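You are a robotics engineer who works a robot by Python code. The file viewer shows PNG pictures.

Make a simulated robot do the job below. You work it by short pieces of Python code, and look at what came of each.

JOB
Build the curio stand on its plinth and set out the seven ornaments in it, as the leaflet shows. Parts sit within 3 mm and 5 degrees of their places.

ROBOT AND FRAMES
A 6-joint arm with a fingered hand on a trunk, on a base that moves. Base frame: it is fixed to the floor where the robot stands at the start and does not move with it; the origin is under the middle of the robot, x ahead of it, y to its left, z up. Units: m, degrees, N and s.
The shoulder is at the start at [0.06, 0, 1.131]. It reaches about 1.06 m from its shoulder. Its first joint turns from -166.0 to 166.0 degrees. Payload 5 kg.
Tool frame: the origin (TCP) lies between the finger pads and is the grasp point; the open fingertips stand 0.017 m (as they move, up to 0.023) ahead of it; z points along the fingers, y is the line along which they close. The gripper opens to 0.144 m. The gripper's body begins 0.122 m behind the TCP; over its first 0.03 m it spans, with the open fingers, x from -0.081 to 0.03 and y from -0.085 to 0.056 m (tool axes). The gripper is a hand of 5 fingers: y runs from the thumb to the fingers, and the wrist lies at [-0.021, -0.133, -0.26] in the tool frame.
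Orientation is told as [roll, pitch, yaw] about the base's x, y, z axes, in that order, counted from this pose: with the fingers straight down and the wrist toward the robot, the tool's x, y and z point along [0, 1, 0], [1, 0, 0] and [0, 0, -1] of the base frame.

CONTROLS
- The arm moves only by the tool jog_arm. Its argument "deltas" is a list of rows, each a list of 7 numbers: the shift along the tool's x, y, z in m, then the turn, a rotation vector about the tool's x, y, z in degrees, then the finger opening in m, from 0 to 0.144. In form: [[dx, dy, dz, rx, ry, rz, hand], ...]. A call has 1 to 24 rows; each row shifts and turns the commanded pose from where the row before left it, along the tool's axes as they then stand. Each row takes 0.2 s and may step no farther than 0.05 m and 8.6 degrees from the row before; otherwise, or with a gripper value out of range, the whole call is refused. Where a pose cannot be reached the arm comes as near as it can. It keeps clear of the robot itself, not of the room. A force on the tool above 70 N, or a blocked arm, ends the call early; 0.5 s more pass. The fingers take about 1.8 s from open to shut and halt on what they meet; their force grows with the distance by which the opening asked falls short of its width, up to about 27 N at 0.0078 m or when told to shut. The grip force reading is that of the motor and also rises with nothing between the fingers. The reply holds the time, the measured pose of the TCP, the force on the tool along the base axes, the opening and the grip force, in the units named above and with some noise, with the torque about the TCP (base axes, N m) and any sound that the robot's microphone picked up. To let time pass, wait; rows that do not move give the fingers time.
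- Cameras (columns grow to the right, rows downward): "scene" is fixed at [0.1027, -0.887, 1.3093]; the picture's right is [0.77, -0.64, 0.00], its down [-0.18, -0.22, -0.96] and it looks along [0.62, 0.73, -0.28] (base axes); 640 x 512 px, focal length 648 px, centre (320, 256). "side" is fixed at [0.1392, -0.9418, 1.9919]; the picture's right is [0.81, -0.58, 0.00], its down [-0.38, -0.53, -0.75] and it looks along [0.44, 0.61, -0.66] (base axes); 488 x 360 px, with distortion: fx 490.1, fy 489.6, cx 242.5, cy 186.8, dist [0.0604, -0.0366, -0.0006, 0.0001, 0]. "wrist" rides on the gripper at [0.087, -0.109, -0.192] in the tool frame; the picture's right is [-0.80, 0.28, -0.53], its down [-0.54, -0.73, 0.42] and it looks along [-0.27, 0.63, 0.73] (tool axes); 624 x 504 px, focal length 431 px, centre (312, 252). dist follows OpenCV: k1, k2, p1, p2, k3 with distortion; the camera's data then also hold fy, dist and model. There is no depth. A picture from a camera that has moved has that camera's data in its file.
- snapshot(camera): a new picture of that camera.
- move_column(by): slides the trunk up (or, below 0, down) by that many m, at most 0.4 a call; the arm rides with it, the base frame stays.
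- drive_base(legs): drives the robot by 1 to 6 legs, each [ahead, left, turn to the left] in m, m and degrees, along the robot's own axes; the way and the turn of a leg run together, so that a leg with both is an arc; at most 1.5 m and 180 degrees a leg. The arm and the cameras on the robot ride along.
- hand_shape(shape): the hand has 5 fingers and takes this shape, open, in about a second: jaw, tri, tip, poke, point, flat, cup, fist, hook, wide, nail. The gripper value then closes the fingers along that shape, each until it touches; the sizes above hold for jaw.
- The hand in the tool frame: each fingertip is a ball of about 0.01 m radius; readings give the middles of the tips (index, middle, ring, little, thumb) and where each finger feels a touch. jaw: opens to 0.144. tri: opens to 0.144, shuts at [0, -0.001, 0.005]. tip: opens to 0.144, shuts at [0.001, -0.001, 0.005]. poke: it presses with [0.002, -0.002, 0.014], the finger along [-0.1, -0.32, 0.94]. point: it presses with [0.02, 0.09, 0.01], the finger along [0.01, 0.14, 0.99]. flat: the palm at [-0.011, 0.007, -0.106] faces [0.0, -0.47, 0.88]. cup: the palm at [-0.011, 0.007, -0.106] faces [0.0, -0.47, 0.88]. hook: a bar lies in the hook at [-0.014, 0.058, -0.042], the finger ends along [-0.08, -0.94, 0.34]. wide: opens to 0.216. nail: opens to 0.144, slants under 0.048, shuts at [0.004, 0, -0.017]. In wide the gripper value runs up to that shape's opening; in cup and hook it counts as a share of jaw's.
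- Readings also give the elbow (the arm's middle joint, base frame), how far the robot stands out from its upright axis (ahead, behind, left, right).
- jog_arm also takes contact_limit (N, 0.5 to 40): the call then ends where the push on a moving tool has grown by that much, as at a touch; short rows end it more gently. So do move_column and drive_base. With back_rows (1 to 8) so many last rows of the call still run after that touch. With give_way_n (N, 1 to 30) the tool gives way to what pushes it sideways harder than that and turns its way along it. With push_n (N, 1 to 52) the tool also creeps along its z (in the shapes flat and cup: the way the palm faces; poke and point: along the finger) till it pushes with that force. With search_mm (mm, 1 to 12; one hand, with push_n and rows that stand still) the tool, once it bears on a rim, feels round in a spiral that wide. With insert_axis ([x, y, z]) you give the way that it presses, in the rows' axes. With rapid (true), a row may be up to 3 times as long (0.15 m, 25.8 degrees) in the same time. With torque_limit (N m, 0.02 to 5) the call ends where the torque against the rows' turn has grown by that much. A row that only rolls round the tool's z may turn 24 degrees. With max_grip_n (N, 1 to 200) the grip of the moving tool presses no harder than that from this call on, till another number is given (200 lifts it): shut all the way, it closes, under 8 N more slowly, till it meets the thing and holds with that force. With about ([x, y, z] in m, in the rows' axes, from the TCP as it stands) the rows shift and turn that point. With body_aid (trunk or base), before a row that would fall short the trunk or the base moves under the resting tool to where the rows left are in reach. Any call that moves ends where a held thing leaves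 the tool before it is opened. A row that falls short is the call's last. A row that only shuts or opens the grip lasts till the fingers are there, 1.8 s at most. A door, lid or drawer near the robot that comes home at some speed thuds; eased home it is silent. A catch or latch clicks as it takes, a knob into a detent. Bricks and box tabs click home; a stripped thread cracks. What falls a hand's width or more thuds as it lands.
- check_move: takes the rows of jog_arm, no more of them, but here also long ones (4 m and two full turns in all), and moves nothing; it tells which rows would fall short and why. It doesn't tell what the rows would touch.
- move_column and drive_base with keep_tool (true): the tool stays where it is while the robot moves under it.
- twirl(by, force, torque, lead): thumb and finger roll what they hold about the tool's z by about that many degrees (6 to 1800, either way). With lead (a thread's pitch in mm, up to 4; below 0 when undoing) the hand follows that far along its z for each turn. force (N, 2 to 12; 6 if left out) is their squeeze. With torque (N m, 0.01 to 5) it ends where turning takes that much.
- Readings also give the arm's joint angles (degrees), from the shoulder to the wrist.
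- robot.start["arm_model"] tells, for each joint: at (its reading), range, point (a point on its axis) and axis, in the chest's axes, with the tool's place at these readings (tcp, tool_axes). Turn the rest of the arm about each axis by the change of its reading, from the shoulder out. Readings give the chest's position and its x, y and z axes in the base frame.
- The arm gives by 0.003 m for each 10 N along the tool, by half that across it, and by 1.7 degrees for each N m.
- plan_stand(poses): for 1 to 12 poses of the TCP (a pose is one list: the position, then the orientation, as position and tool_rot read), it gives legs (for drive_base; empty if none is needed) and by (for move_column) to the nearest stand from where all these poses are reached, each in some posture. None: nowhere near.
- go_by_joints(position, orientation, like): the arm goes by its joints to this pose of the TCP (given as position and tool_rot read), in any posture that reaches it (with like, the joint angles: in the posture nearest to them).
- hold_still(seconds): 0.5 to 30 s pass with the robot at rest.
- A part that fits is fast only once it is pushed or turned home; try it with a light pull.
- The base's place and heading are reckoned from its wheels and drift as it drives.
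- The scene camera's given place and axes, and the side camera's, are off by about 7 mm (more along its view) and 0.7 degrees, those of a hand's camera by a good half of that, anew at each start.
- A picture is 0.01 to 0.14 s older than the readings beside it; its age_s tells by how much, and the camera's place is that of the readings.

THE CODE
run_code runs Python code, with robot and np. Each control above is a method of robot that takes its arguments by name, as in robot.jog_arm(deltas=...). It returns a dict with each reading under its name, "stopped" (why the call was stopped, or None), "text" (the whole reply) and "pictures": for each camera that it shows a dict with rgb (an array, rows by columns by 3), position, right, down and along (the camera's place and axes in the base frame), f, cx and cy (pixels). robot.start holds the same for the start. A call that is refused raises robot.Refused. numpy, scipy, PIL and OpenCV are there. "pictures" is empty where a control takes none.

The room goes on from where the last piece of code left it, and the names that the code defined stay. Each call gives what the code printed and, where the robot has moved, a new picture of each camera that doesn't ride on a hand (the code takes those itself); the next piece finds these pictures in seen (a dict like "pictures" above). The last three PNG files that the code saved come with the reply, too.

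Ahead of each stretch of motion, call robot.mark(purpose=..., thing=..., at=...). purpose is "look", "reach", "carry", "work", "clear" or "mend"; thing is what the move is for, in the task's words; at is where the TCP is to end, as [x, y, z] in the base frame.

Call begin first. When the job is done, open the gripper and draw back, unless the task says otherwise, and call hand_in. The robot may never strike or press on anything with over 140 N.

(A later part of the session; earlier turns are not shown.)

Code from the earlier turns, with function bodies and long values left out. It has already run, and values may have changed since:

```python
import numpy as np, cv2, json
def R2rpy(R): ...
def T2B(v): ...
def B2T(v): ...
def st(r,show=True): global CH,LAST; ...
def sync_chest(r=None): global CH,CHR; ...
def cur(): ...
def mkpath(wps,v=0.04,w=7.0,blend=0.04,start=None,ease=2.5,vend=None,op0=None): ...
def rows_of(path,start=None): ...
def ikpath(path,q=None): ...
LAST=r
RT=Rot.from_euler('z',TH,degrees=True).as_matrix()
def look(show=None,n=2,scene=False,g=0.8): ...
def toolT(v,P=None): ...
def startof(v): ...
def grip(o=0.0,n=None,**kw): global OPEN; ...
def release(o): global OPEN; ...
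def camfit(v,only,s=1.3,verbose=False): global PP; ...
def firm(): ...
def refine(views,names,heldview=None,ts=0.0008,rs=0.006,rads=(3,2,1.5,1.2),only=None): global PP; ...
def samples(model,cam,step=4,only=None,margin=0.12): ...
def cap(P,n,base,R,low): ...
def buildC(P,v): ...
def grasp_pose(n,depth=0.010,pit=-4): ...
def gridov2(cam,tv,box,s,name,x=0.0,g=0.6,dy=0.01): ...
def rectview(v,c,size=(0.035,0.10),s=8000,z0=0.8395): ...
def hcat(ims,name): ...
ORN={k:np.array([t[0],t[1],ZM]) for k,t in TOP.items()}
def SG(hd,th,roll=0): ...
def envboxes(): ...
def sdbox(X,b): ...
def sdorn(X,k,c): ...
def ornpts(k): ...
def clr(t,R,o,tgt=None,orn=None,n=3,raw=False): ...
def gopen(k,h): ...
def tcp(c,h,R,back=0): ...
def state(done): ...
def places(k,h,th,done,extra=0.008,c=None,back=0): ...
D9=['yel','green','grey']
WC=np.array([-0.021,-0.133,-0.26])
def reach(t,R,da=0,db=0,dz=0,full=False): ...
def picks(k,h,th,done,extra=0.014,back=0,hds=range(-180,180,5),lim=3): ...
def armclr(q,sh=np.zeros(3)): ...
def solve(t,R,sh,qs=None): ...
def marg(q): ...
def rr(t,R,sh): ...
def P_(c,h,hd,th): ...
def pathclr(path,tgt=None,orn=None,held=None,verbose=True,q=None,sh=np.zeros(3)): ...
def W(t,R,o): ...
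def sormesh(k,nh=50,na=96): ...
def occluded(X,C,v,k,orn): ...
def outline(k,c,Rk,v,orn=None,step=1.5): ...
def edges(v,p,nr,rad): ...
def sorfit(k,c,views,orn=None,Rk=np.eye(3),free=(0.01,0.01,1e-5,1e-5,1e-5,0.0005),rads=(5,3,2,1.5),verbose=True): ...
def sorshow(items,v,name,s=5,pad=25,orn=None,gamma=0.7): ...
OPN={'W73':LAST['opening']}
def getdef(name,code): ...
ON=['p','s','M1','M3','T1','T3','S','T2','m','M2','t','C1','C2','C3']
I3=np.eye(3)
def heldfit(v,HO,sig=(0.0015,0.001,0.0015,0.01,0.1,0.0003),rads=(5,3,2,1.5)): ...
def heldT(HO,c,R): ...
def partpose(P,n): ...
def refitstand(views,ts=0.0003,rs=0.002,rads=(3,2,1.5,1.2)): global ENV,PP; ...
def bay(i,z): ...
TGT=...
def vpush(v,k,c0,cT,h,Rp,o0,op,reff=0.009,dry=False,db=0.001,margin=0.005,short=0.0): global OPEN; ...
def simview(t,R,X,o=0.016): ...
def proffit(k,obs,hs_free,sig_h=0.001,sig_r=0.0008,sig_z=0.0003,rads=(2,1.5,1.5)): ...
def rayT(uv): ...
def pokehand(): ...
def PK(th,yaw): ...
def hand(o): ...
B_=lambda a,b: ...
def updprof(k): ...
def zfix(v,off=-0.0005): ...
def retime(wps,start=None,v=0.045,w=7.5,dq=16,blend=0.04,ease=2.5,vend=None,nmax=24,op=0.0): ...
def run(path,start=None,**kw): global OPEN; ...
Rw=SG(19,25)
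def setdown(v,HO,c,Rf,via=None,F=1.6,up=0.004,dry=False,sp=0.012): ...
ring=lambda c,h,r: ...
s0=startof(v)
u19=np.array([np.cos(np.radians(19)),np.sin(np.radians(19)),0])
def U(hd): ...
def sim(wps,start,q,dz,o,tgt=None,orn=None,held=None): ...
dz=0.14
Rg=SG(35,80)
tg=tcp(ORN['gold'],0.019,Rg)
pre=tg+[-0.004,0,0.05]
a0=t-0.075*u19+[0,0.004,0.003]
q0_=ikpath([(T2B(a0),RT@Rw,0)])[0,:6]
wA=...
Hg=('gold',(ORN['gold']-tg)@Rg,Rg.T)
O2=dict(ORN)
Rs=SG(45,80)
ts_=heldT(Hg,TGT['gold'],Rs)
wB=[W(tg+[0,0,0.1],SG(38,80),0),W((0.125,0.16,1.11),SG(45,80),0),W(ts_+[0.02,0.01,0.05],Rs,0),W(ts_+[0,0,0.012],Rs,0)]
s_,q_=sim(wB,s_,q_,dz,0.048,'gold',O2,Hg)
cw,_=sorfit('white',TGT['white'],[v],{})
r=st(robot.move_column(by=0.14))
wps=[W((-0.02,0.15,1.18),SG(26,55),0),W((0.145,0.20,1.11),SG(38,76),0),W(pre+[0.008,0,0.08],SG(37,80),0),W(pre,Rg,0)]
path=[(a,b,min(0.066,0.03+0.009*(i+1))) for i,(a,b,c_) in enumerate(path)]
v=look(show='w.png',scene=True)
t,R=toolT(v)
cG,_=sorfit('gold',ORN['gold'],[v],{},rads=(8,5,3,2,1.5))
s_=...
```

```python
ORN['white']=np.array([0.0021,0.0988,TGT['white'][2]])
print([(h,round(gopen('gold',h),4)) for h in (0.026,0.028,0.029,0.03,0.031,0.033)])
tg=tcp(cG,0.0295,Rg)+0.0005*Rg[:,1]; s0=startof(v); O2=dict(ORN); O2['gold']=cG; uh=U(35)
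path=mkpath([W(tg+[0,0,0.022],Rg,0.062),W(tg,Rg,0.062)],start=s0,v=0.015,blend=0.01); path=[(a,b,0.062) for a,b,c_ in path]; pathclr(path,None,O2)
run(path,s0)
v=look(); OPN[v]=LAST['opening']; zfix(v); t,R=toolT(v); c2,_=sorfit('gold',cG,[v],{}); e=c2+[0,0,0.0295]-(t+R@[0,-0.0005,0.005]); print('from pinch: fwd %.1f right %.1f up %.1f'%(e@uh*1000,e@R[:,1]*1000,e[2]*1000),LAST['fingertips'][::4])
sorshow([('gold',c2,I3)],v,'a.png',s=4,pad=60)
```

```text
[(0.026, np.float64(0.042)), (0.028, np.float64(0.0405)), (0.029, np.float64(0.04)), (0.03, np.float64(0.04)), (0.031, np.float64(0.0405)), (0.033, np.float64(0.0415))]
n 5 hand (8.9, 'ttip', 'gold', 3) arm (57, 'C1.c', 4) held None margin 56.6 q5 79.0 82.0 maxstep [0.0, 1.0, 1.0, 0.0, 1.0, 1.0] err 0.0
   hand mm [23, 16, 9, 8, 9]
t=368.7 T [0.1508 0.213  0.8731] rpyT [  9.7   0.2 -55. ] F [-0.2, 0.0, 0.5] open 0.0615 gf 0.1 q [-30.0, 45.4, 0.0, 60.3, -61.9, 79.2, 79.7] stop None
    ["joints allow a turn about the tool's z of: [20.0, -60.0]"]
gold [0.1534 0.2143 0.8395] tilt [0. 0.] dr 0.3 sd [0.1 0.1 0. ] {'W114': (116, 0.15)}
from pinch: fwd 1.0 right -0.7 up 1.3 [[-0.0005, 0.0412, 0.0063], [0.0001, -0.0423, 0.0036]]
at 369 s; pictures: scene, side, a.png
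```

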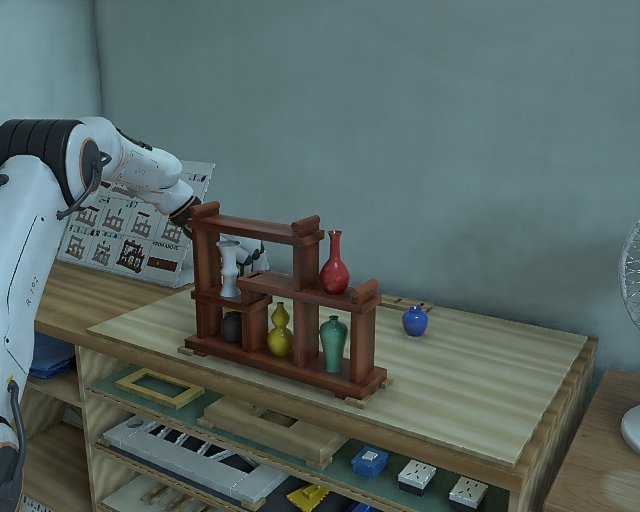

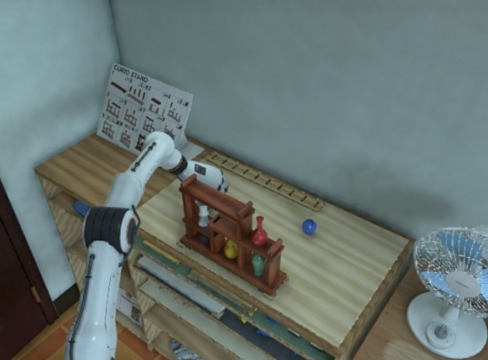

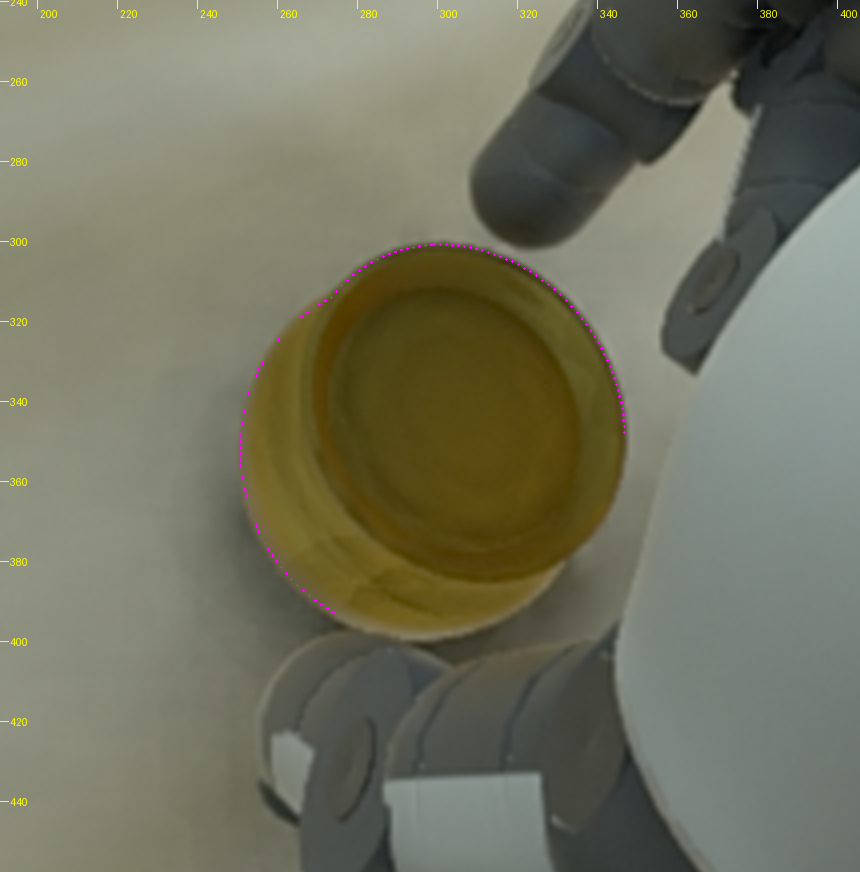

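```python
p_,R_=cur(); d_=RT@(0.0008*uh-0.0007*R[:,1]+[0,0,0.0008])
r=st(robot.jog_arm(deltas=rows_of([(p_+d_,R_,0.054),(p_+d_,R_,0.0)]),max_grip_n=12)); OPEN=0; print(LAST['fingertips'][::4])
assert r['gripper_force']>5 and 0.033<r['opening']<0.05 and r['touch'][0] and r['touch'][4]
v=look(); OPN[v]=LAST['opening']; zfix(v); t,R=toolT(v)
c4,_=sorfit('gold',c2,[v],{}); HO=('gold',(c4-t)@R,R.T@I3); print(HO[1])
ORN['gold']=None; Rs=SG(45,80); ts_=heldT(HO,TGT['gold'],Rs)
wps=[W(t+[0.004,0,0.1],SG(38,80),0),W((0.13,0.165,1.125),SG(45,80),0),W(ts_+[0.02,0.01,0.052],Rs,0),W(ts_+[0,0,0.013],Rs,0)]
s0=startof(v); path=retime(wps,s0,v=0.036,blend=0.035); pathclr([(a,b,0.04) for a,b,c_ in path],'gold',ORN,HO)
assert min(clr(B2T(p),RT.T@R_,0.04,None,ORN,raw=True) for p,R_,o in path)>18
robot.mark(purpose='carry',thing='gold censer',at=list(T2B(ts_)))
run(path,s0)
v=look(show='w.png',scene=True); OPN[v]=LAST['opening']; camfit(v,ON,verbose=2); t,R=toolT(v); print(t,ts_,R2rpy(R))
c,Rk=sorfit('gold',t+R@HO[1],[v,'S'+v[1:]],{},R@HO[2],free=(0.003,0.003,0.001,0.06,0.06,0.0003)); print(c-TGT['gold'],t+R@HO[1]-TGT['gold'])
sorshow([('gold',c,Rk)],v,'a.png',s=4,pad=60); sorshow([('gold',c,Rk)],'S'+v[1:],'b.png',s=8,pad=30)
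```

```text
t=370.6 T [0.1524 0.2132 0.8732] rpyT [  9.7   0.2 -55. ] F [-0.5, -0.3, -0.3] open 0.0396 gf 11.8 q [-30.1, 45.7, 0.0, 59.8, -62.0, 79.5, 79.5] stop None
    ['touch: [[-0.0002, 0.0194, 0.0049], -, -, -, [-0.0008, -0.0229, 0.0023]]', "joints allow a turn about the tool's z of: [20.0, -60.0]"]
[[0.0006, 0.0271, 0.0045], [0.0, -0.0313, 0.0041]]
gold [0.1521 0.2135 0.8395] tilt [0. 0.] dr 0.1 sd [0.1 0.1 0. ] {'W115': (91, 0.28)}
[-0.005  -0.0023  0.0328]
rows 15 pace 0.97
n 15 hand (26.7, 'palm', 't', 1) arm (61, 'C1.c', 0) held (13.4, 't', 14) margin 45.0 q5 80.0 95.0 maxstep [1.0, 7.0, 9.0, 1.0, 3.0, 5.0] err 0.0
   hand mm [27, 26, 29, 35, 47, 45, 57, 73, 58, 42, 40, 57, 57, 38, 30]
   held mm [92, 97, 108, 106, 103, 93, 82, 75, 60, 42, 39, 46, 40, 21, 13]
t=374.2 T [0.     0.0488 1.1206] rpyT [ 10.   -0.2 -45.4] F [0.1, 0.4, -0.4] open 0.0394 gf 11.8 q [-20.4, 1.4, 0.0, 88.6, -55.3, 80.7, 52.9] stop None
    ['touch: [[0.0004, 0.0203, 0.0048], -, -, -, [-0.0007, -0.0237, 0.0016]]', "joints allow a turn about the tool's z of: [60.0, -160.0]"]
{'W116': (354, 0.3)}
W116_0=-0.0029(0.0002); W116_1=-0.0011(0.0001); W116_2=-0.0018(0.0002); W116_3=-0.0016(0.0004); W116_4=-0.0042(0.0006); W116_5=0.0012(0.0007)
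[-0.0001  0.0485  1.1183] [0.0036 0.0463 1.1048] [ 10.0381  -0.3582 -45.3869]
gold [-0.001   0.0505  1.0857] tilt [-1.   1.4] dr 0.3 sd [0.2 0.2 0.3] {'W116': (90, 0.12), 'S116': (45, 0.41)}
[-0.0035  0.0021  0.0141] [-0.0035  0.0021  0.0135]
at 374 s; pictures: scene, side, w.png, a.png, b.png
```

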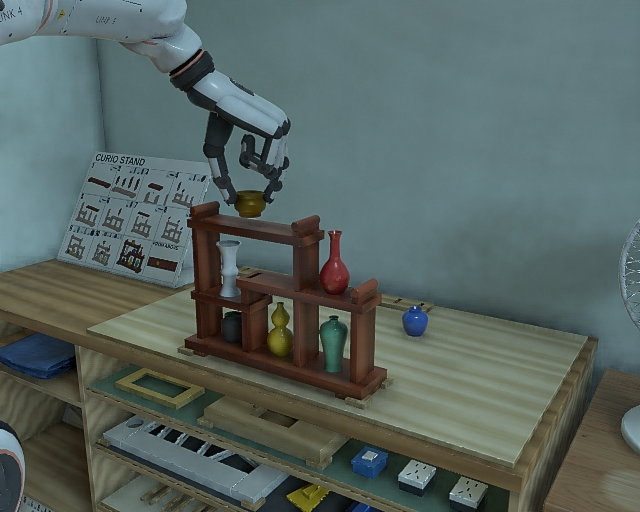

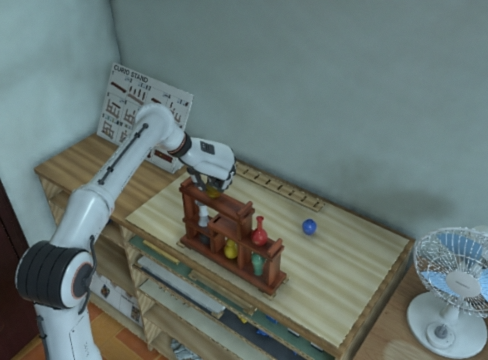

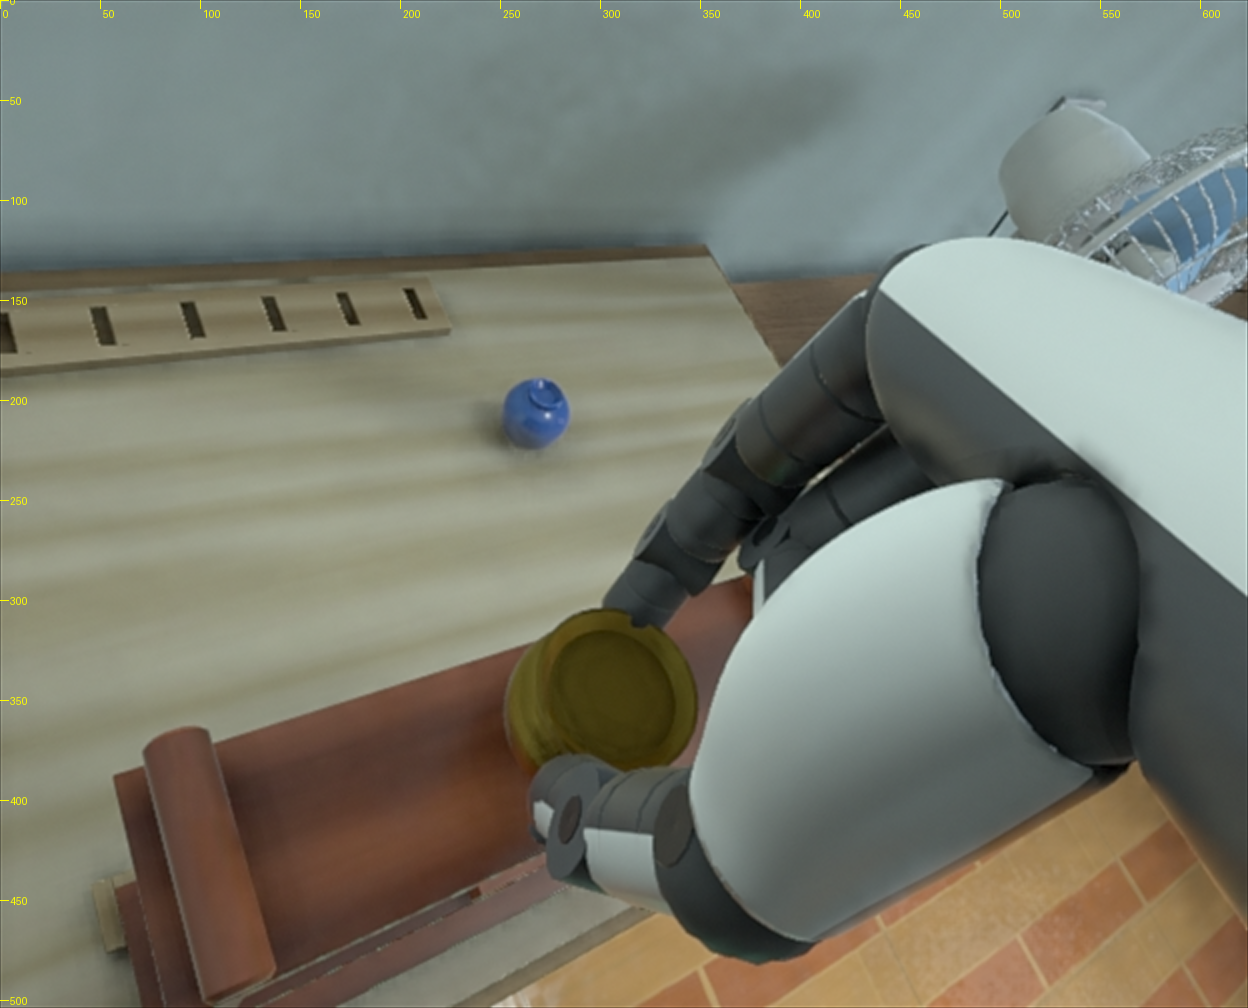

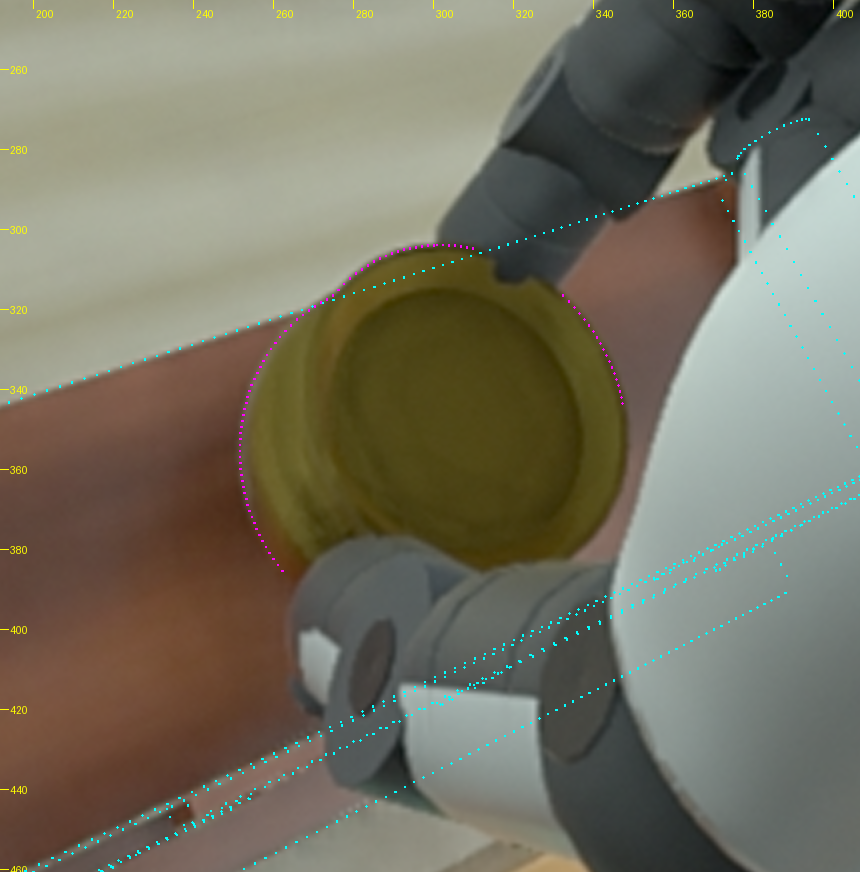

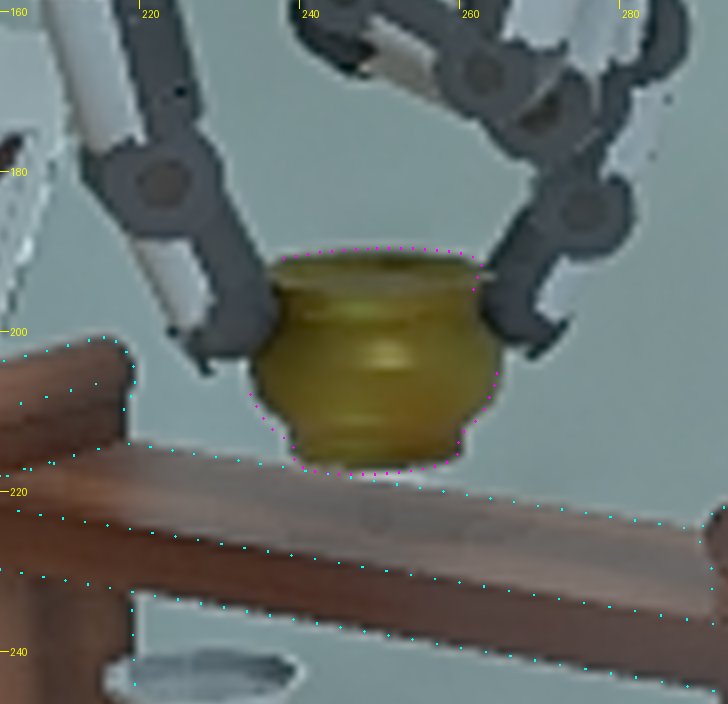

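```python
HO=('gold',(c-t)@R,R.T@I3); Rs=R.copy()
setdown(v,HO,TGT['gold'],Rs,up=0.004,sp=0.005,F=2.0)
v=look(scene=True); OPN[v]=LAST['opening']; camfit(v,ON); t,R=toolT(v); print(t,heldT(HO,TGT['gold'],Rs))
c,Rk=sorfit('gold',t+R@HO[1],[v,'S'+v[1:]],{},R@HO[2],free=(0.003,0.003,0.001,0.06,0.06,0.0003)); print((c-TGT['gold'])*1000)
for vs in ([v],['S'+v[1:]],['D'+v[1:]]): print((sorfit('gold',TGT['gold'],vs,{})[0]-TGT['gold'])*1000)
cb=proffit('blue',[(ORN['blue'],['W104','W109','W116','W80','W81','S113','S116'])],None); print(cb); updprof('blue')
sorshow([('blue',cb[0],I3)],'S116','a.png',s=14,pad=15)
```

```text
n 6 hand (17.4, 'itip', 't', 5) arm (241, 'C1.c', 5) held (0.5, 't', 5) margin 56.2 q5 78.0 80.0 maxstep [0.0, 0.0, 0.0, 0.0, 1.0, 0.0] err 0.0
   hand mm [29, 26, 22, 21, 18, 17]
   held mm [13, 9, 5, 4, 2, 0]
t=376.2 T [0.0039 0.0491 1.1056] rpyT [  9.9  -0.2 -45.4] F [-0.8, -0.3, -0.4] open 0.0394 gf 11.9 q [-20.1, 1.6, 0.0, 90.4, -54.9, 78.5, 54.6] stop stopped in row 8: the force on the tool changed by as much as was asked; the commanded pose now lies on the row's line, as far along as the tool got
    ['touch: [[0.0001, 0.0203, 0.0067], -, -, -, [-0.0014, -0.0233, 0.0014]]', "joints allow a turn about the tool's z of: [70.0, -160.0]", "stopped in row 8: the force on the tool changed by as much as was asked; the commanded pose now lies on the row's line, as far along as the tool got"]
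[0.0025 0.0474 1.1052] [0.0034 0.0464 1.1042]
gold [0.0006 0.0487 1.0717] tilt [1.  1.8] dr 0.4 sd [0.2 0.1 0.2] {'W117': (81, 0.14), 'S117': (44, 0.27)}
[-1.8903  0.2631  0.1576]
gold [0.0011 0.0493 1.0716] tilt [-0. -0.] dr 0.4 sd [0.1 0.1 0. ] {'W117': (84, 0.1)}
[-1.3979  0.884   0.    ]
gold [0.0014 0.0485 1.0716] tilt [0. 0.] dr -0.3 sd [1.  0.9 0. ] {'S117': (46, 0.33)}
[-1.1481  0.107  -0.0001]
gold [0.0061 0.0532 1.0716] tilt [ 0. -0.] dr -0.1 sd [1.4 1.5 0. ] {'D117': (12, 0.37)}
[3.596  4.7602 0.    ]
[[0.0, 12.9], [10.0, 19.0], [20.0, 21.9], [29.7, 23.0], [39.7, 18.9], [44.8, 11.5], [49.4, 11.4]] {'W104': 0.28, 'W109': 0.31, 'W116': 0.47, 'W80': 0.4, 'W81': 0.22, 'S113': 0.28, 'S116': 0.27}
[array([ 0.2469, -0.1286,  0.8395])]
at 376 s; pictures: scene, side, a.png
```

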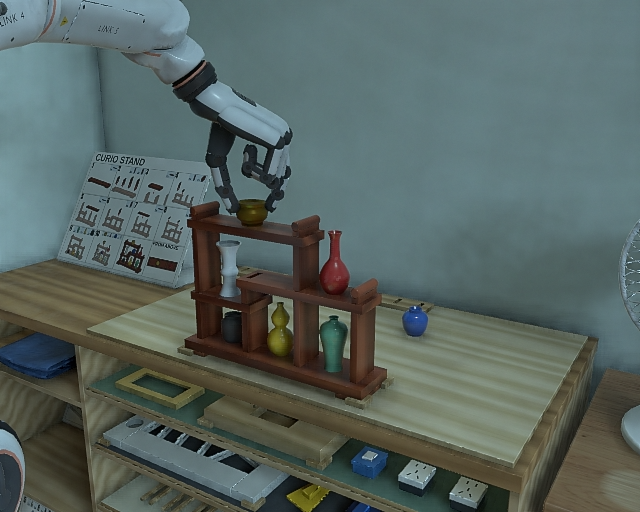

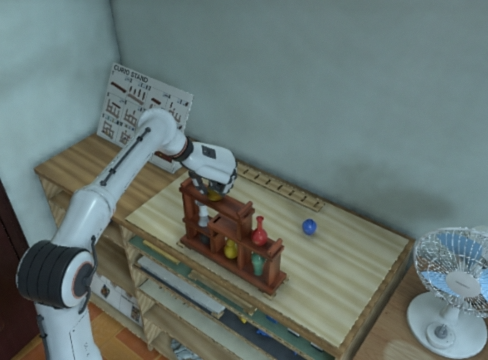

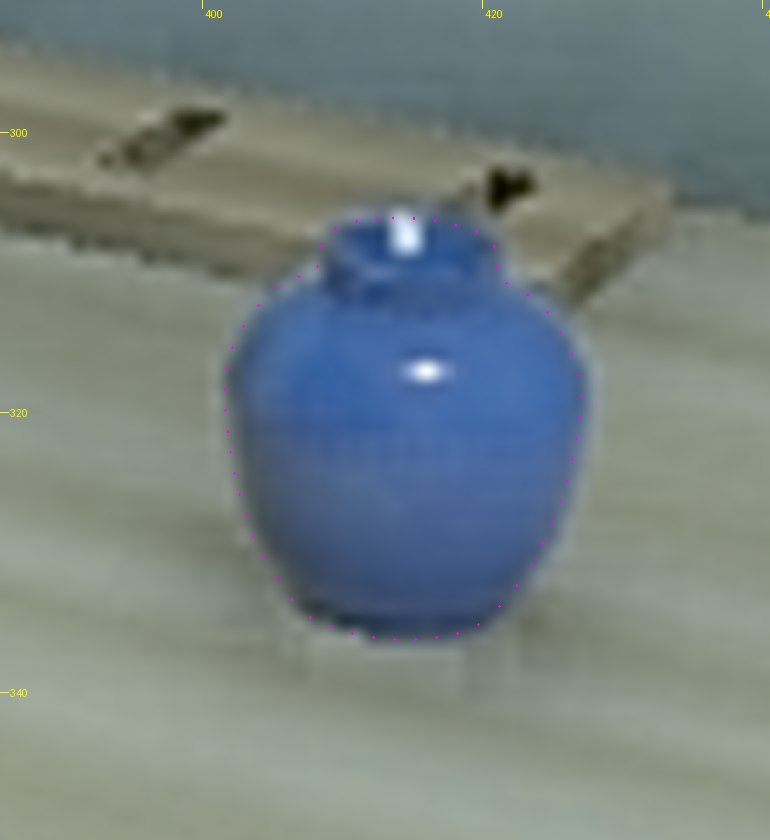

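```python
ORN['blue']=cb[0]; Ofin=dict(ORN); Ofin['gold']=TGT['gold']; Ofin['blue']=None
res=[]
for h,th in [(0.022,42),(0.025,40),(0.028,38),(0.031,36),(0.034,34)]:
    o=gopen('blue',h)-0.001; R_=SG(70,th); pk=clr(tcp(ORN['blue'],h,R_,0.004),R_,o+0.014,'blue',ORN,raw=True)
    for db in (0,0.006,0.012,0.018):
        best=None
        for a in np.arange(-0.008,-0.028,-0.002):
            cc=[]
            for hd in (-20,-15,-10,-5,0,5):
                R_=SG(hd,th); c_=np.array([a,-0.0016+db,0.9876]); x=clr(tcp(c_,h,R_,0.004),R_,o+0.006,None,Ofin,n=2); cc.append((x[0][0],hd,x))
            if max(cc)[0]>=4: best=(round(a,3),max(cc)); break
        print(h,th,'pick',pk,'db',db,best)
```

```text
0.022 42 pick 7.8 db 0 (np.float64(-0.02), (4.3, -15, [(4.3, 'itip', 'M2'), (8.7, 'thumb', 't')]))
0.022 42 pick 7.8 db 0.006 (np.float64(-0.01), (4.1, -10, [(4.1, 'itip', 'M2'), (4.4, 'thumb', 't')]))
0.022 42 pick 7.8 db 0.012 (np.float64(-0.008), (5.6, -5, [(5.6, 'itip', 'M2'), (6.9, 'thumb', 't')]))
0.022 42 pick 7.8 db 0.018 (np.float64(-0.008), (7.3, 0, [(7.3, 'index', 'M2'), (10.1, 'index', 't')]))
0.025 40 pick 7.3 db 0 (np.float64(-0.02), (4.2, -20, [(4.2, 'thumb', 't'), (6.5, 'itip', 'M2')]))
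0.025 40 pick 7.3 db 0.006 (np.float64(-0.012), (4.6, -10, [(4.6, 'itip', 'M2'), (6.1, 'thumb', 't')]))
0.025 40 pick 7.3 db 0.012 (np.float64(-0.008), (5.5, -5, [(5.5, 'itip', 'M2'), (6.7, 'thumb', 't')]))
0.025 40 pick 7.3 db 0.018 (np.float64(-0.008), (7.4, 0, [(7.4, 'index', 'M2'), (9.8, 'index', 't')]))
0.028 38 pick 6.8 db 0 (np.float64(-0.02), (4.1, -20, [(4.1, 'thumb', 't'), (6.5, 'itip', 'M2')]))
0.028 38 pick 6.8 db 0.006 (np.float64(-0.01), (4.0, -10, [(4.0, 'itip', 'M2'), (4.3, 'thumb', 't')]))
0.028 38 pick 6.8 db 0.012 (np.float64(-0.008), (5.7, -5, [(5.7, 'itip', 'M2'), (6.6, 'thumb', 't')]))
0.028 38 pick 6.8 db 0.018 (np.float64(-0.008), (7.8, 0, [(7.8, 'index', 'M2'), (9.1, 'index', 't')]))
0.031 36 pick 6.3 db 0 (np.float64(-0.02), (4.0, -20, [(4.0, 'thumb', 't'), (6.4, 'itip', 'M2')]))
0.031 36 pick 6.3 db 0.006 (np.float64(-0.01), (4.2, -10, [(4.2, 'itip', 'M2'), (4.2, 'thumb', 't')]))
0.031 36 pick 6.3 db 0.012 (np.float64(-0.008), (6.0, -5, [(6.0, 'itip', 'M2'), (6.1, 'thumb', 't')]))
0.031 36 pick 6.3 db 0.018 (np.float64(-0.008), (8.1, 0, [(8.1, 'index', 'M2'), (8.4, 'index', 't')]))
0.034 34 pick 5.8 db 0 (np.float64(-0.022), (5.1, -20, [(5.1, 'thumb', 't'), (7.7, 'itip', 'M2')]))
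0.034 34 pick 5.8 db 0.006 (np.float64(-0.012), (5.0, -10, [(5.0, 'itip', 'M2'), (5.1, 'thumb', 't')]))
0.034 34 pick 5.8 db 0.012 (np.float64(-0.008), (5.6, -5, [(5.6, 'thumb', 't'), (6.3, 'itip', 'M2')]))
0.034 34 pick 5.8 db 0.018 (np.float64(-0.008), (7.4, 0, [(7.4, 'index', 't'), (8.3, 'index', 'M2')]))
at 376 s; pictures: none, as the robot has not moved
```

```python
cB=np.array([-0.012,0.0064,0.9876]); h=0.028; o=gopen('blue',h)-0.001; print(o)
for hd in (-15,-12,-9,-6): R_=SG(hd,39); print(hd,clr(tcp(cB,h,R_,0.004),R_,o+0.006,None,Ofin))
L=(0.018+0.021)/2; d=np.sqrt((0.0225+0.0098)**2-L*L); print(d)
for th in (20,26,32,39):
    print(th,[(hd,clr(tcp(TGT['blue'],0.024,SG(hd,th),d),SG(hd,th),0.018,None,Ofin,n=1)[0],clr(tcp(cB,0.024,SG(hd,th),d+0.008),SG(hd,th),0.018,None,Ofin,raw=True)) for hd in (-12,-20,-28)])
```

```text
0.04300000000000004
-15 [(1.2, 'thumb', 't'), (9.1, 'itip', 'M2'), (16.1, 'ttip', 'white')]
-12 [(3.5, 'thumb', 't'), (7.6, 'itip', 'M2'), (16.8, 'ttip', 'm')]
-9 [(6.0, 'itip', 'M2'), (6.0, 'thumb', 't'), (16.8, 'ttip', 'm')]
-6 [(4.4, 'itip', 'M2'), (8.1, 'thumb', 't'), (16.8, 'ttip', 'm')]
0.025749563103089724
20 [(-12, (12.6, 'ttip', 'm'), np.float64(16.2)), (-20, (12.6, 'ttip', 'm'), np.float64(14.5)), (-28, (12.6, 'ttip', 'm'), np.float64(13.1))]
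26 [(-12, (12.7, 'ttip', 'm'), np.float64(16.3)), (-20, (12.7, 'ttip', 'm'), np.float64(14.5)), (-28, (10.6, 'thumb', 't'), np.float64(13.2))]
32 [(-12, (12.7, 'ttip', 'm'), np.float64(16.4)), (-20, (12.6, 'thumb', 't'), np.float64(14.6)), (-28, (4.9, 'thumb', 't'), np.float64(13.3))]
39 [(-12, (12.8, 'ttip', 'm'), np.float64(16.5)), (-20, (6.6, 'thumb', 't'), np.float64(14.7)), (-28, (-1.6, 'thumb', 't'), np.float64(13.4))]
at 376 s; pictures: none, as the robot has not moved
```

```python
p_,R_=cur(); d_=RT@np.array([0.0013,-0.0006,0])
r=st(robot.jog_arm(deltas=rows_of([(p_+d_+[0,0,z],R_,0.0) for z in (0.0,-0.0008)]),contact_limit=2.5))
robot.mark(purpose='clear',thing='gold censer',at=list(p_+[0,0,0.06]))
r=release(0.060); ORN['gold']=TGT['gold'].copy(); t=B2T(LAST['position'])
Rb=SG(68,39); uh=U(68); tb=tcp(ORN['blue'],0.029,Rb,0.004); preb=tb-0.05*uh+[0,0,0.02]
wps=[W(t+[0,0,0.07],Rs,0),W((0.13,-0.09,1.16),SG(57,60),0),W((0.215,-0.18,1.02),SG(68,43),0),W(preb,Rb,0)]
path=retime(wps,v=0.042,blend=0.035,ease=3); path=[(a,b,0.060) for a,b,c_ in path]; pathclr(path,None,ORN)
robot.mark(purpose='reach',thing='blue jar',at=list(T2B(tb)))
run(path)
v=look(show='w.png',scene=True); OPN[v]=LAST['opening']; zfix(v); t,R=toolT(v); print(t,preb)
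cb_,_=sorfit('blue',ORN['blue'],[v],{},rads=(8,5,3,2,1.5))
for s_ in 'SD': print((sorfit('gold',TGT['gold'],[s_+v[1:]],{})[0]-TGT['gold'])*1000)
```

```text
t=377.3 T [0.005  0.0473 1.1051] rpyT [ 10.1  -0.1 -45.5] F [-0.2, 0.3, 1.1] open 0.0394 gf 12.1 q [-19.9, 1.9, 0.0, 90.1, -54.8, 78.3, 54.5] stop None
    ['touch: [[0.0, 0.0195, 0.0059], -, -, -, [-0.0002, -0.0237, 0.0022]]', "joints allow a turn about the tool's z of: [70.0, -160.0]"]
t=379.0 T [0.0049 0.0477 1.104 ] rpyT [ 10.1  -0.2 -45.5] F [-0.2, -0.7, -0.2] open 0.0597 gf 0.1 q [-19.9, 1.9, 0.0, 90.1, -54.7, 78.3, 54.6] stop None
    ['mean force: [-0.09, -0.07, 0.64]', "joints allow a turn about the tool's z of: [70.0, -160.0]"]
rows 16 pace 0.98
n 16 hand (5.8, 'ttip', 'gold', 0) arm (111, 'C3', 15) held None margin 58.2 q5 48.0 84.0 maxstep [7.0, 6.0, 5.0, 14.0, 10.0, 12.0] err 0.0
   hand mm [5, 19, 45, 45, 55, 65, 73, 81, 93, 110, 113, 108, 75, 51, 38, 29]
t=383.3 T [ 0.2251 -0.18    0.8922] rpyT [ 50.7   0.  -21.7] F [0.4, 0.8, -0.1] open 0.0597 gf 0.0 q [24.7, 43.7, 0.0, 75.9, 63.9, 48.4, -50.7] stop None
    ["joints allow a turn about the tool's z of: [80.0, -70.0]"]
[ 0.2269 -0.1795  0.8917] [ 0.2252 -0.1823  0.8916]
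blue [ 0.2483 -0.1256  0.8395] tilt [0. 0.] dr 0.1 sd [0.1 0.1 0. ] {'W118': (133, 0.23)}
gold [0.0341 0.0746 1.0716] tilt [0. 0.] dr 0.1 sd [1.4 1.2 0. ] {'S118': (34, 0.44)}
[31.5719 26.1806  0.0002]
gold [0.0054 0.0496 1.0716] tilt [ 0. -0.] dr -0.4 sd [0.9 0.9 0. ] {'D118': (33, 0.27)}
[ 2.9025  1.1481 -0.    ]
at 383 s; pictures: scene, side, w.png
```

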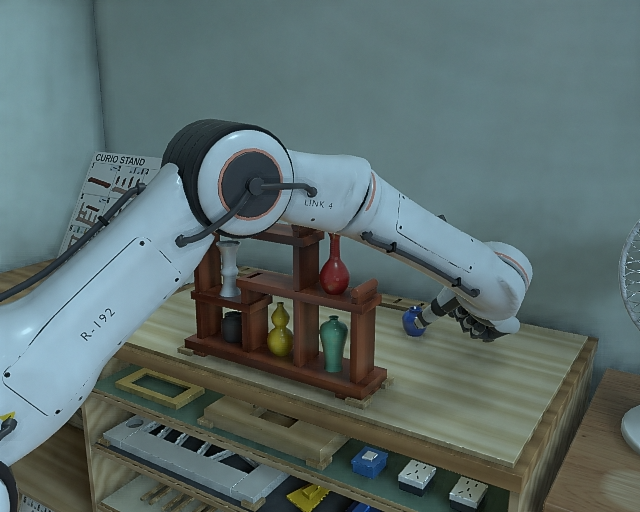

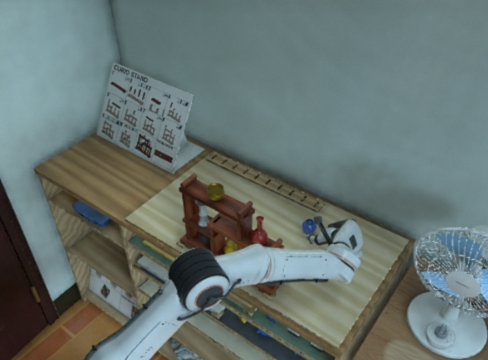

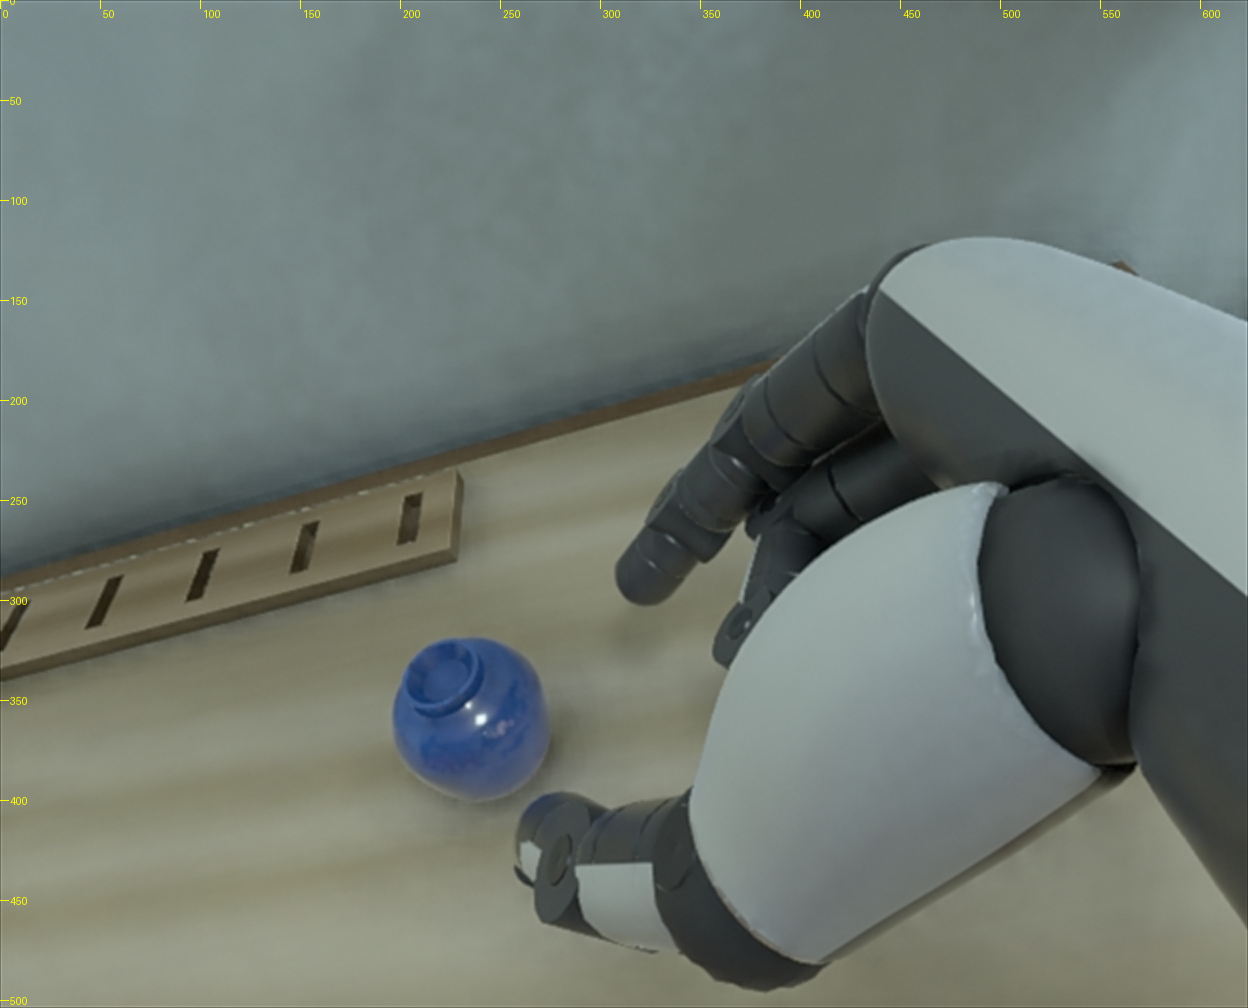

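```python
tb=tcp(cb_,0.029,Rb,0.003)+0.0005*Rb[:,1]; s0=startof(v); O2=dict(ORN); O2['blue']=cb_
path=mkpath([W(tb-0.022*uh+[0,0,0.005],Rb,0.06),W(tb,Rb,0.06)],start=s0,v=0.014,blend=0.012); path=[(a,b,0.060) for a,b,c_ in path]; pathclr(path,None,O2)
run(path,s0)
v=look(); OPN[v]=LAST['opening']; zfix(v); t,R=toolT(v); c2,_=sorfit('blue',cb_,[v],{}); e=c2+[0,0,0.029]-(t+R@[0,-0.0005,0.005]); print('from pinch: fwd %.1f right %.1f up %.1f'%(e@uh*1000,e@R[:,1]*1000,e[2]*1000),LAST['fingertips'][::4])
sorshow([('blue',c2,I3)],v,'a.png',s=4,pad=60)
```

```text
n 7 hand (7.1, 'ttip', 'blue', 6) arm (63, 'C3', 6) held None margin 70.3 q5 43.0 48.0 maxstep [1.0, 0.0, 0.0, 1.0, 1.0, 0.0] err 0.0
   hand mm [28, 24, 19, 13, 9, 7, 7]
t=385.1 T [ 0.2467 -0.1354  0.872 ] rpyT [ 50.7   0.1 -22.2] F [0.3, -0.6, -0.3] open 0.0597 gf 0.1 q [20.1, 45.1, 0.0, 76.5, 69.1, 42.9, -50.6] stop None
    ["joints allow a turn about the tool's z of: [80.0, -70.0]"]
blue [ 0.2477 -0.1283  0.8395] tilt [0. 0.] dr 0.1 sd [0.1 0.1 0. ] {'W119': (112, 0.18)}
from pinch: fwd 3.3 right -0.6 up 0.1 [[0.0002, 0.0398, 0.006], [0.0005, -0.0414, 0.0039]]
at 385 s; pictures: scene, side, a.png
```

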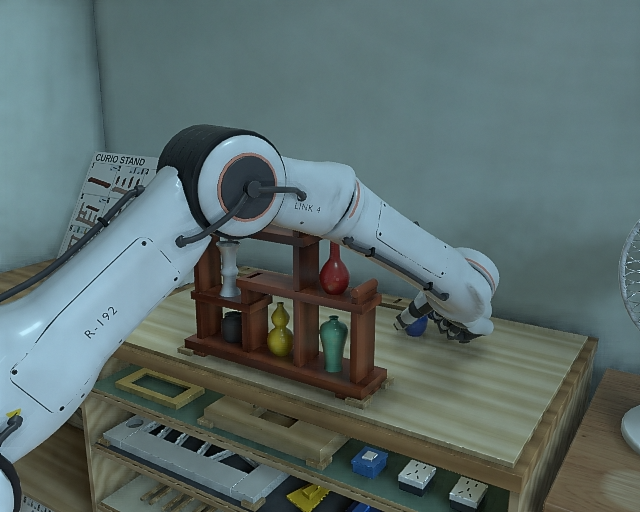

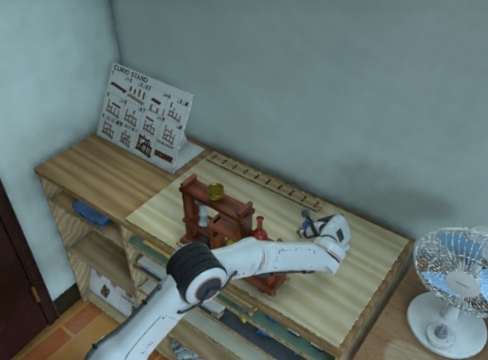

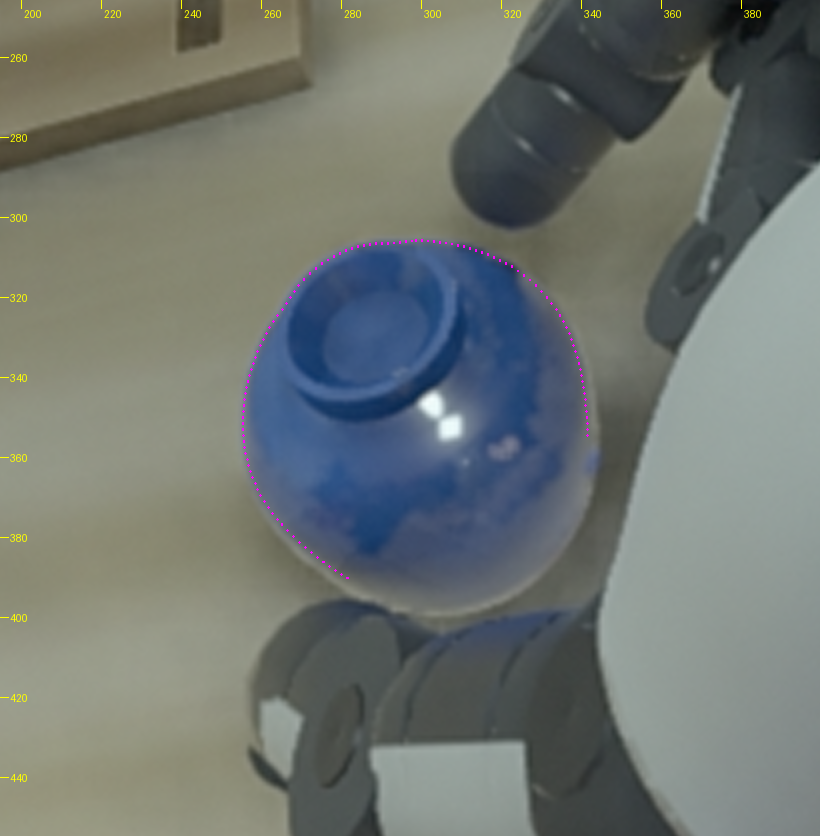

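```python
r=grip(0.0,12)
assert r['gripper_force']>5 and 0.036<r['opening']<0.052 and r['touch'][0] and r['touch'][4]
v=look(); OPN[v]=LAST['opening']; zfix(v); t,R=toolT(v)
c4,_=sorfit('blue',c2,[v],{}); HO=('blue',(c4-t)@R,R.T@I3); print(HO[1])
ORN['blue']=None; Rz_=SG(-9,39); tz=heldT(HO,cB,Rz_); hv=tz-0.05*U(-9)+[0,0,0.008]
wps=[W(t+[0,0,0.07],Rb,0),W((0.18,-0.10,1.17),SG(47,39),0),W((-0.02,-0.03,1.19),SG(2,39),0),W(tz-0.068*U(-9)+[0,0,0.13],Rz_,0),W(tz-0.066*U(-9)+[0,0,0.03],Rz_,0),W(hv,Rz_,0)]
s0=startof(v); path=retime(wps,s0,v=0.042,dq=17,blend=0.04); pathclr([(a,b,0.044) for a,b,c_ in path],'blue',ORN,HO)
assert min(clr(B2T(p),RT.T@R_,0.044,None,ORN,raw=True) for p,R_,o in path[1:])>18
robot.mark(purpose='carry',thing='blue jar',at=list(T2B(tz)))
run(path,s0)
v=look(show='w.png',scene=True); OPN[v]=LAST['opening']; camfit(v,ON,verbose=2); t,R=toolT(v); print(t,hv,R2rpy(R))
H2,c,Rk=heldfit(v,HO); print(HO[1],H2[1]); sorshow([('blue',c,Rk)],v,'a.png',s=4,pad=70)
for k in ('gold','white','red'): print((sorfit(k,TGT[k],[v],{})[0]-TGT[k])*1000) if outline(k,TGT[k],I3,v) is not None and len(outline(k,TGT[k],I3,v)[0])>10 else None
print((sorfit('gold',TGT['gold'],['S'+v[1:]],{})[0]-TGT['gold'])*1000)
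```

```text
t=386.4 T [ 0.2466 -0.1354  0.872 ] rpyT [ 50.8   0.1 -22.2] F [-1.0, 0.1, 1.0] open 0.0431 gf 12.1 q [20.1, 45.0, 0.0, 76.6, 69.2, 42.9, -50.7] stop None
    ['mean force: [-0.06, 0.09, -0.24]', 'touch: [[-0.0001, 0.0236, 0.0067], -, -, -, [-0.0003, -0.0248, 0.0073]]', "joints allow a turn about the tool's z of: [80.0, -70.0]"]
   tips [[0.0014, 0.0311, 0.0057], [0.0004, -0.0323, 0.0035]] torque [-0.02, 0.02, 0.01]
blue [ 0.2486 -0.1284  0.8395] tilt [0. 0.] dr 0.2 sd [0.1 0.1 0. ] {'W120': (93, 0.17)}
[-0.02   -0.0003  0.0261]
rows 23 pace 0.96
n 23 hand (21.8, 'little', 'mat', 0) arm (70, 'C3', 0) held (21.9, 'm', 22) margin 19.5 q5 27.0 104.0 maxstep [7.0, 6.0, 5.0, 16.0, 15.0, 16.0] err 0.0
   hand mm [21, 49, 86, 92, 99, 106, 110, 117, 116, 109, 98, 88, 79, 78, 76, 70, 63, 54, 48, 45, 38, 36, 37]
   held mm [166, 166, 170, 179, 172, 164, 154, 147, 136, 123, 109, 95, 79, 63, 59, 61, 57, 46, 43, 32, 27, 26, 21]
t=392.1 T [-0.0697  0.0124  1.0279] rpyT [ 51.2   0.2 -99. ] F [0.2, -0.6, 0.2] open 0.0405 gf 11.7 q [-37.8, -4.3, 0.0, 122.6, -89.7, 92.0, 152.3] stop None
    ['touch: [[-0.0019, 0.023, 0.0081], -, -, -, [-0.0023, -0.0234, 0.0076]]', "joints allow a turn about the tool's z of: [50.0, -60.0]"]
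{'W121': (706, 0.22)}
W121_0=-0.0005(0.0001); W121_1=0.0008(0.0002); W121_2=-0.0028(0.0001); W121_3=-0.0022(0.0007); W121_4=-0.0033(0.0005); W121_5=-0.0046(0.0006)
[-0.0687  0.0127  1.0272] [-0.069   0.0151  1.0276] [ 51.3282  -0.0082 -99.1997]
blue [-0.0619  0.0123  0.9946] tilt [1.4 0.1] dr 0.0 sd [0.4 0.6 0.9] {'W121': (80, 0.17)}
[-0.02   -0.0003  0.0261] [-0.0213 -0.0007  0.0257]
gold [0.0015 0.0502 1.0716] tilt [0. 0.] dr -0.1 sd [0.1 0.  0. ] {'W121': (198, 0.33)}
[-0.9944  1.7188 -0.0005]
white [0.0016 0.0998 0.9476] tilt [-0.  0.] dr 0.0 sd [0.5 0.6 0. ] {'W121': (15, 0.06)}
[-0.986   1.3632 -0.    ]
red [ 0.0031 -0.1022  0.9876] tilt [-0.  0.] dr 0.4 sd [0.2 0.3 0. ] {'W121': (81, 0.26)}
[ 0.8117 -0.6695 -0.0001]
gold [0.0025 0.0476 1.0716] tilt [0. 0.] dr -0.2 sd [1.  0.8 0. ] {'S121': (66, 0.32)}
[-0.0655 -0.8796 -0.0001]
at 392 s; pictures: scene, side, w.png, a.png
```

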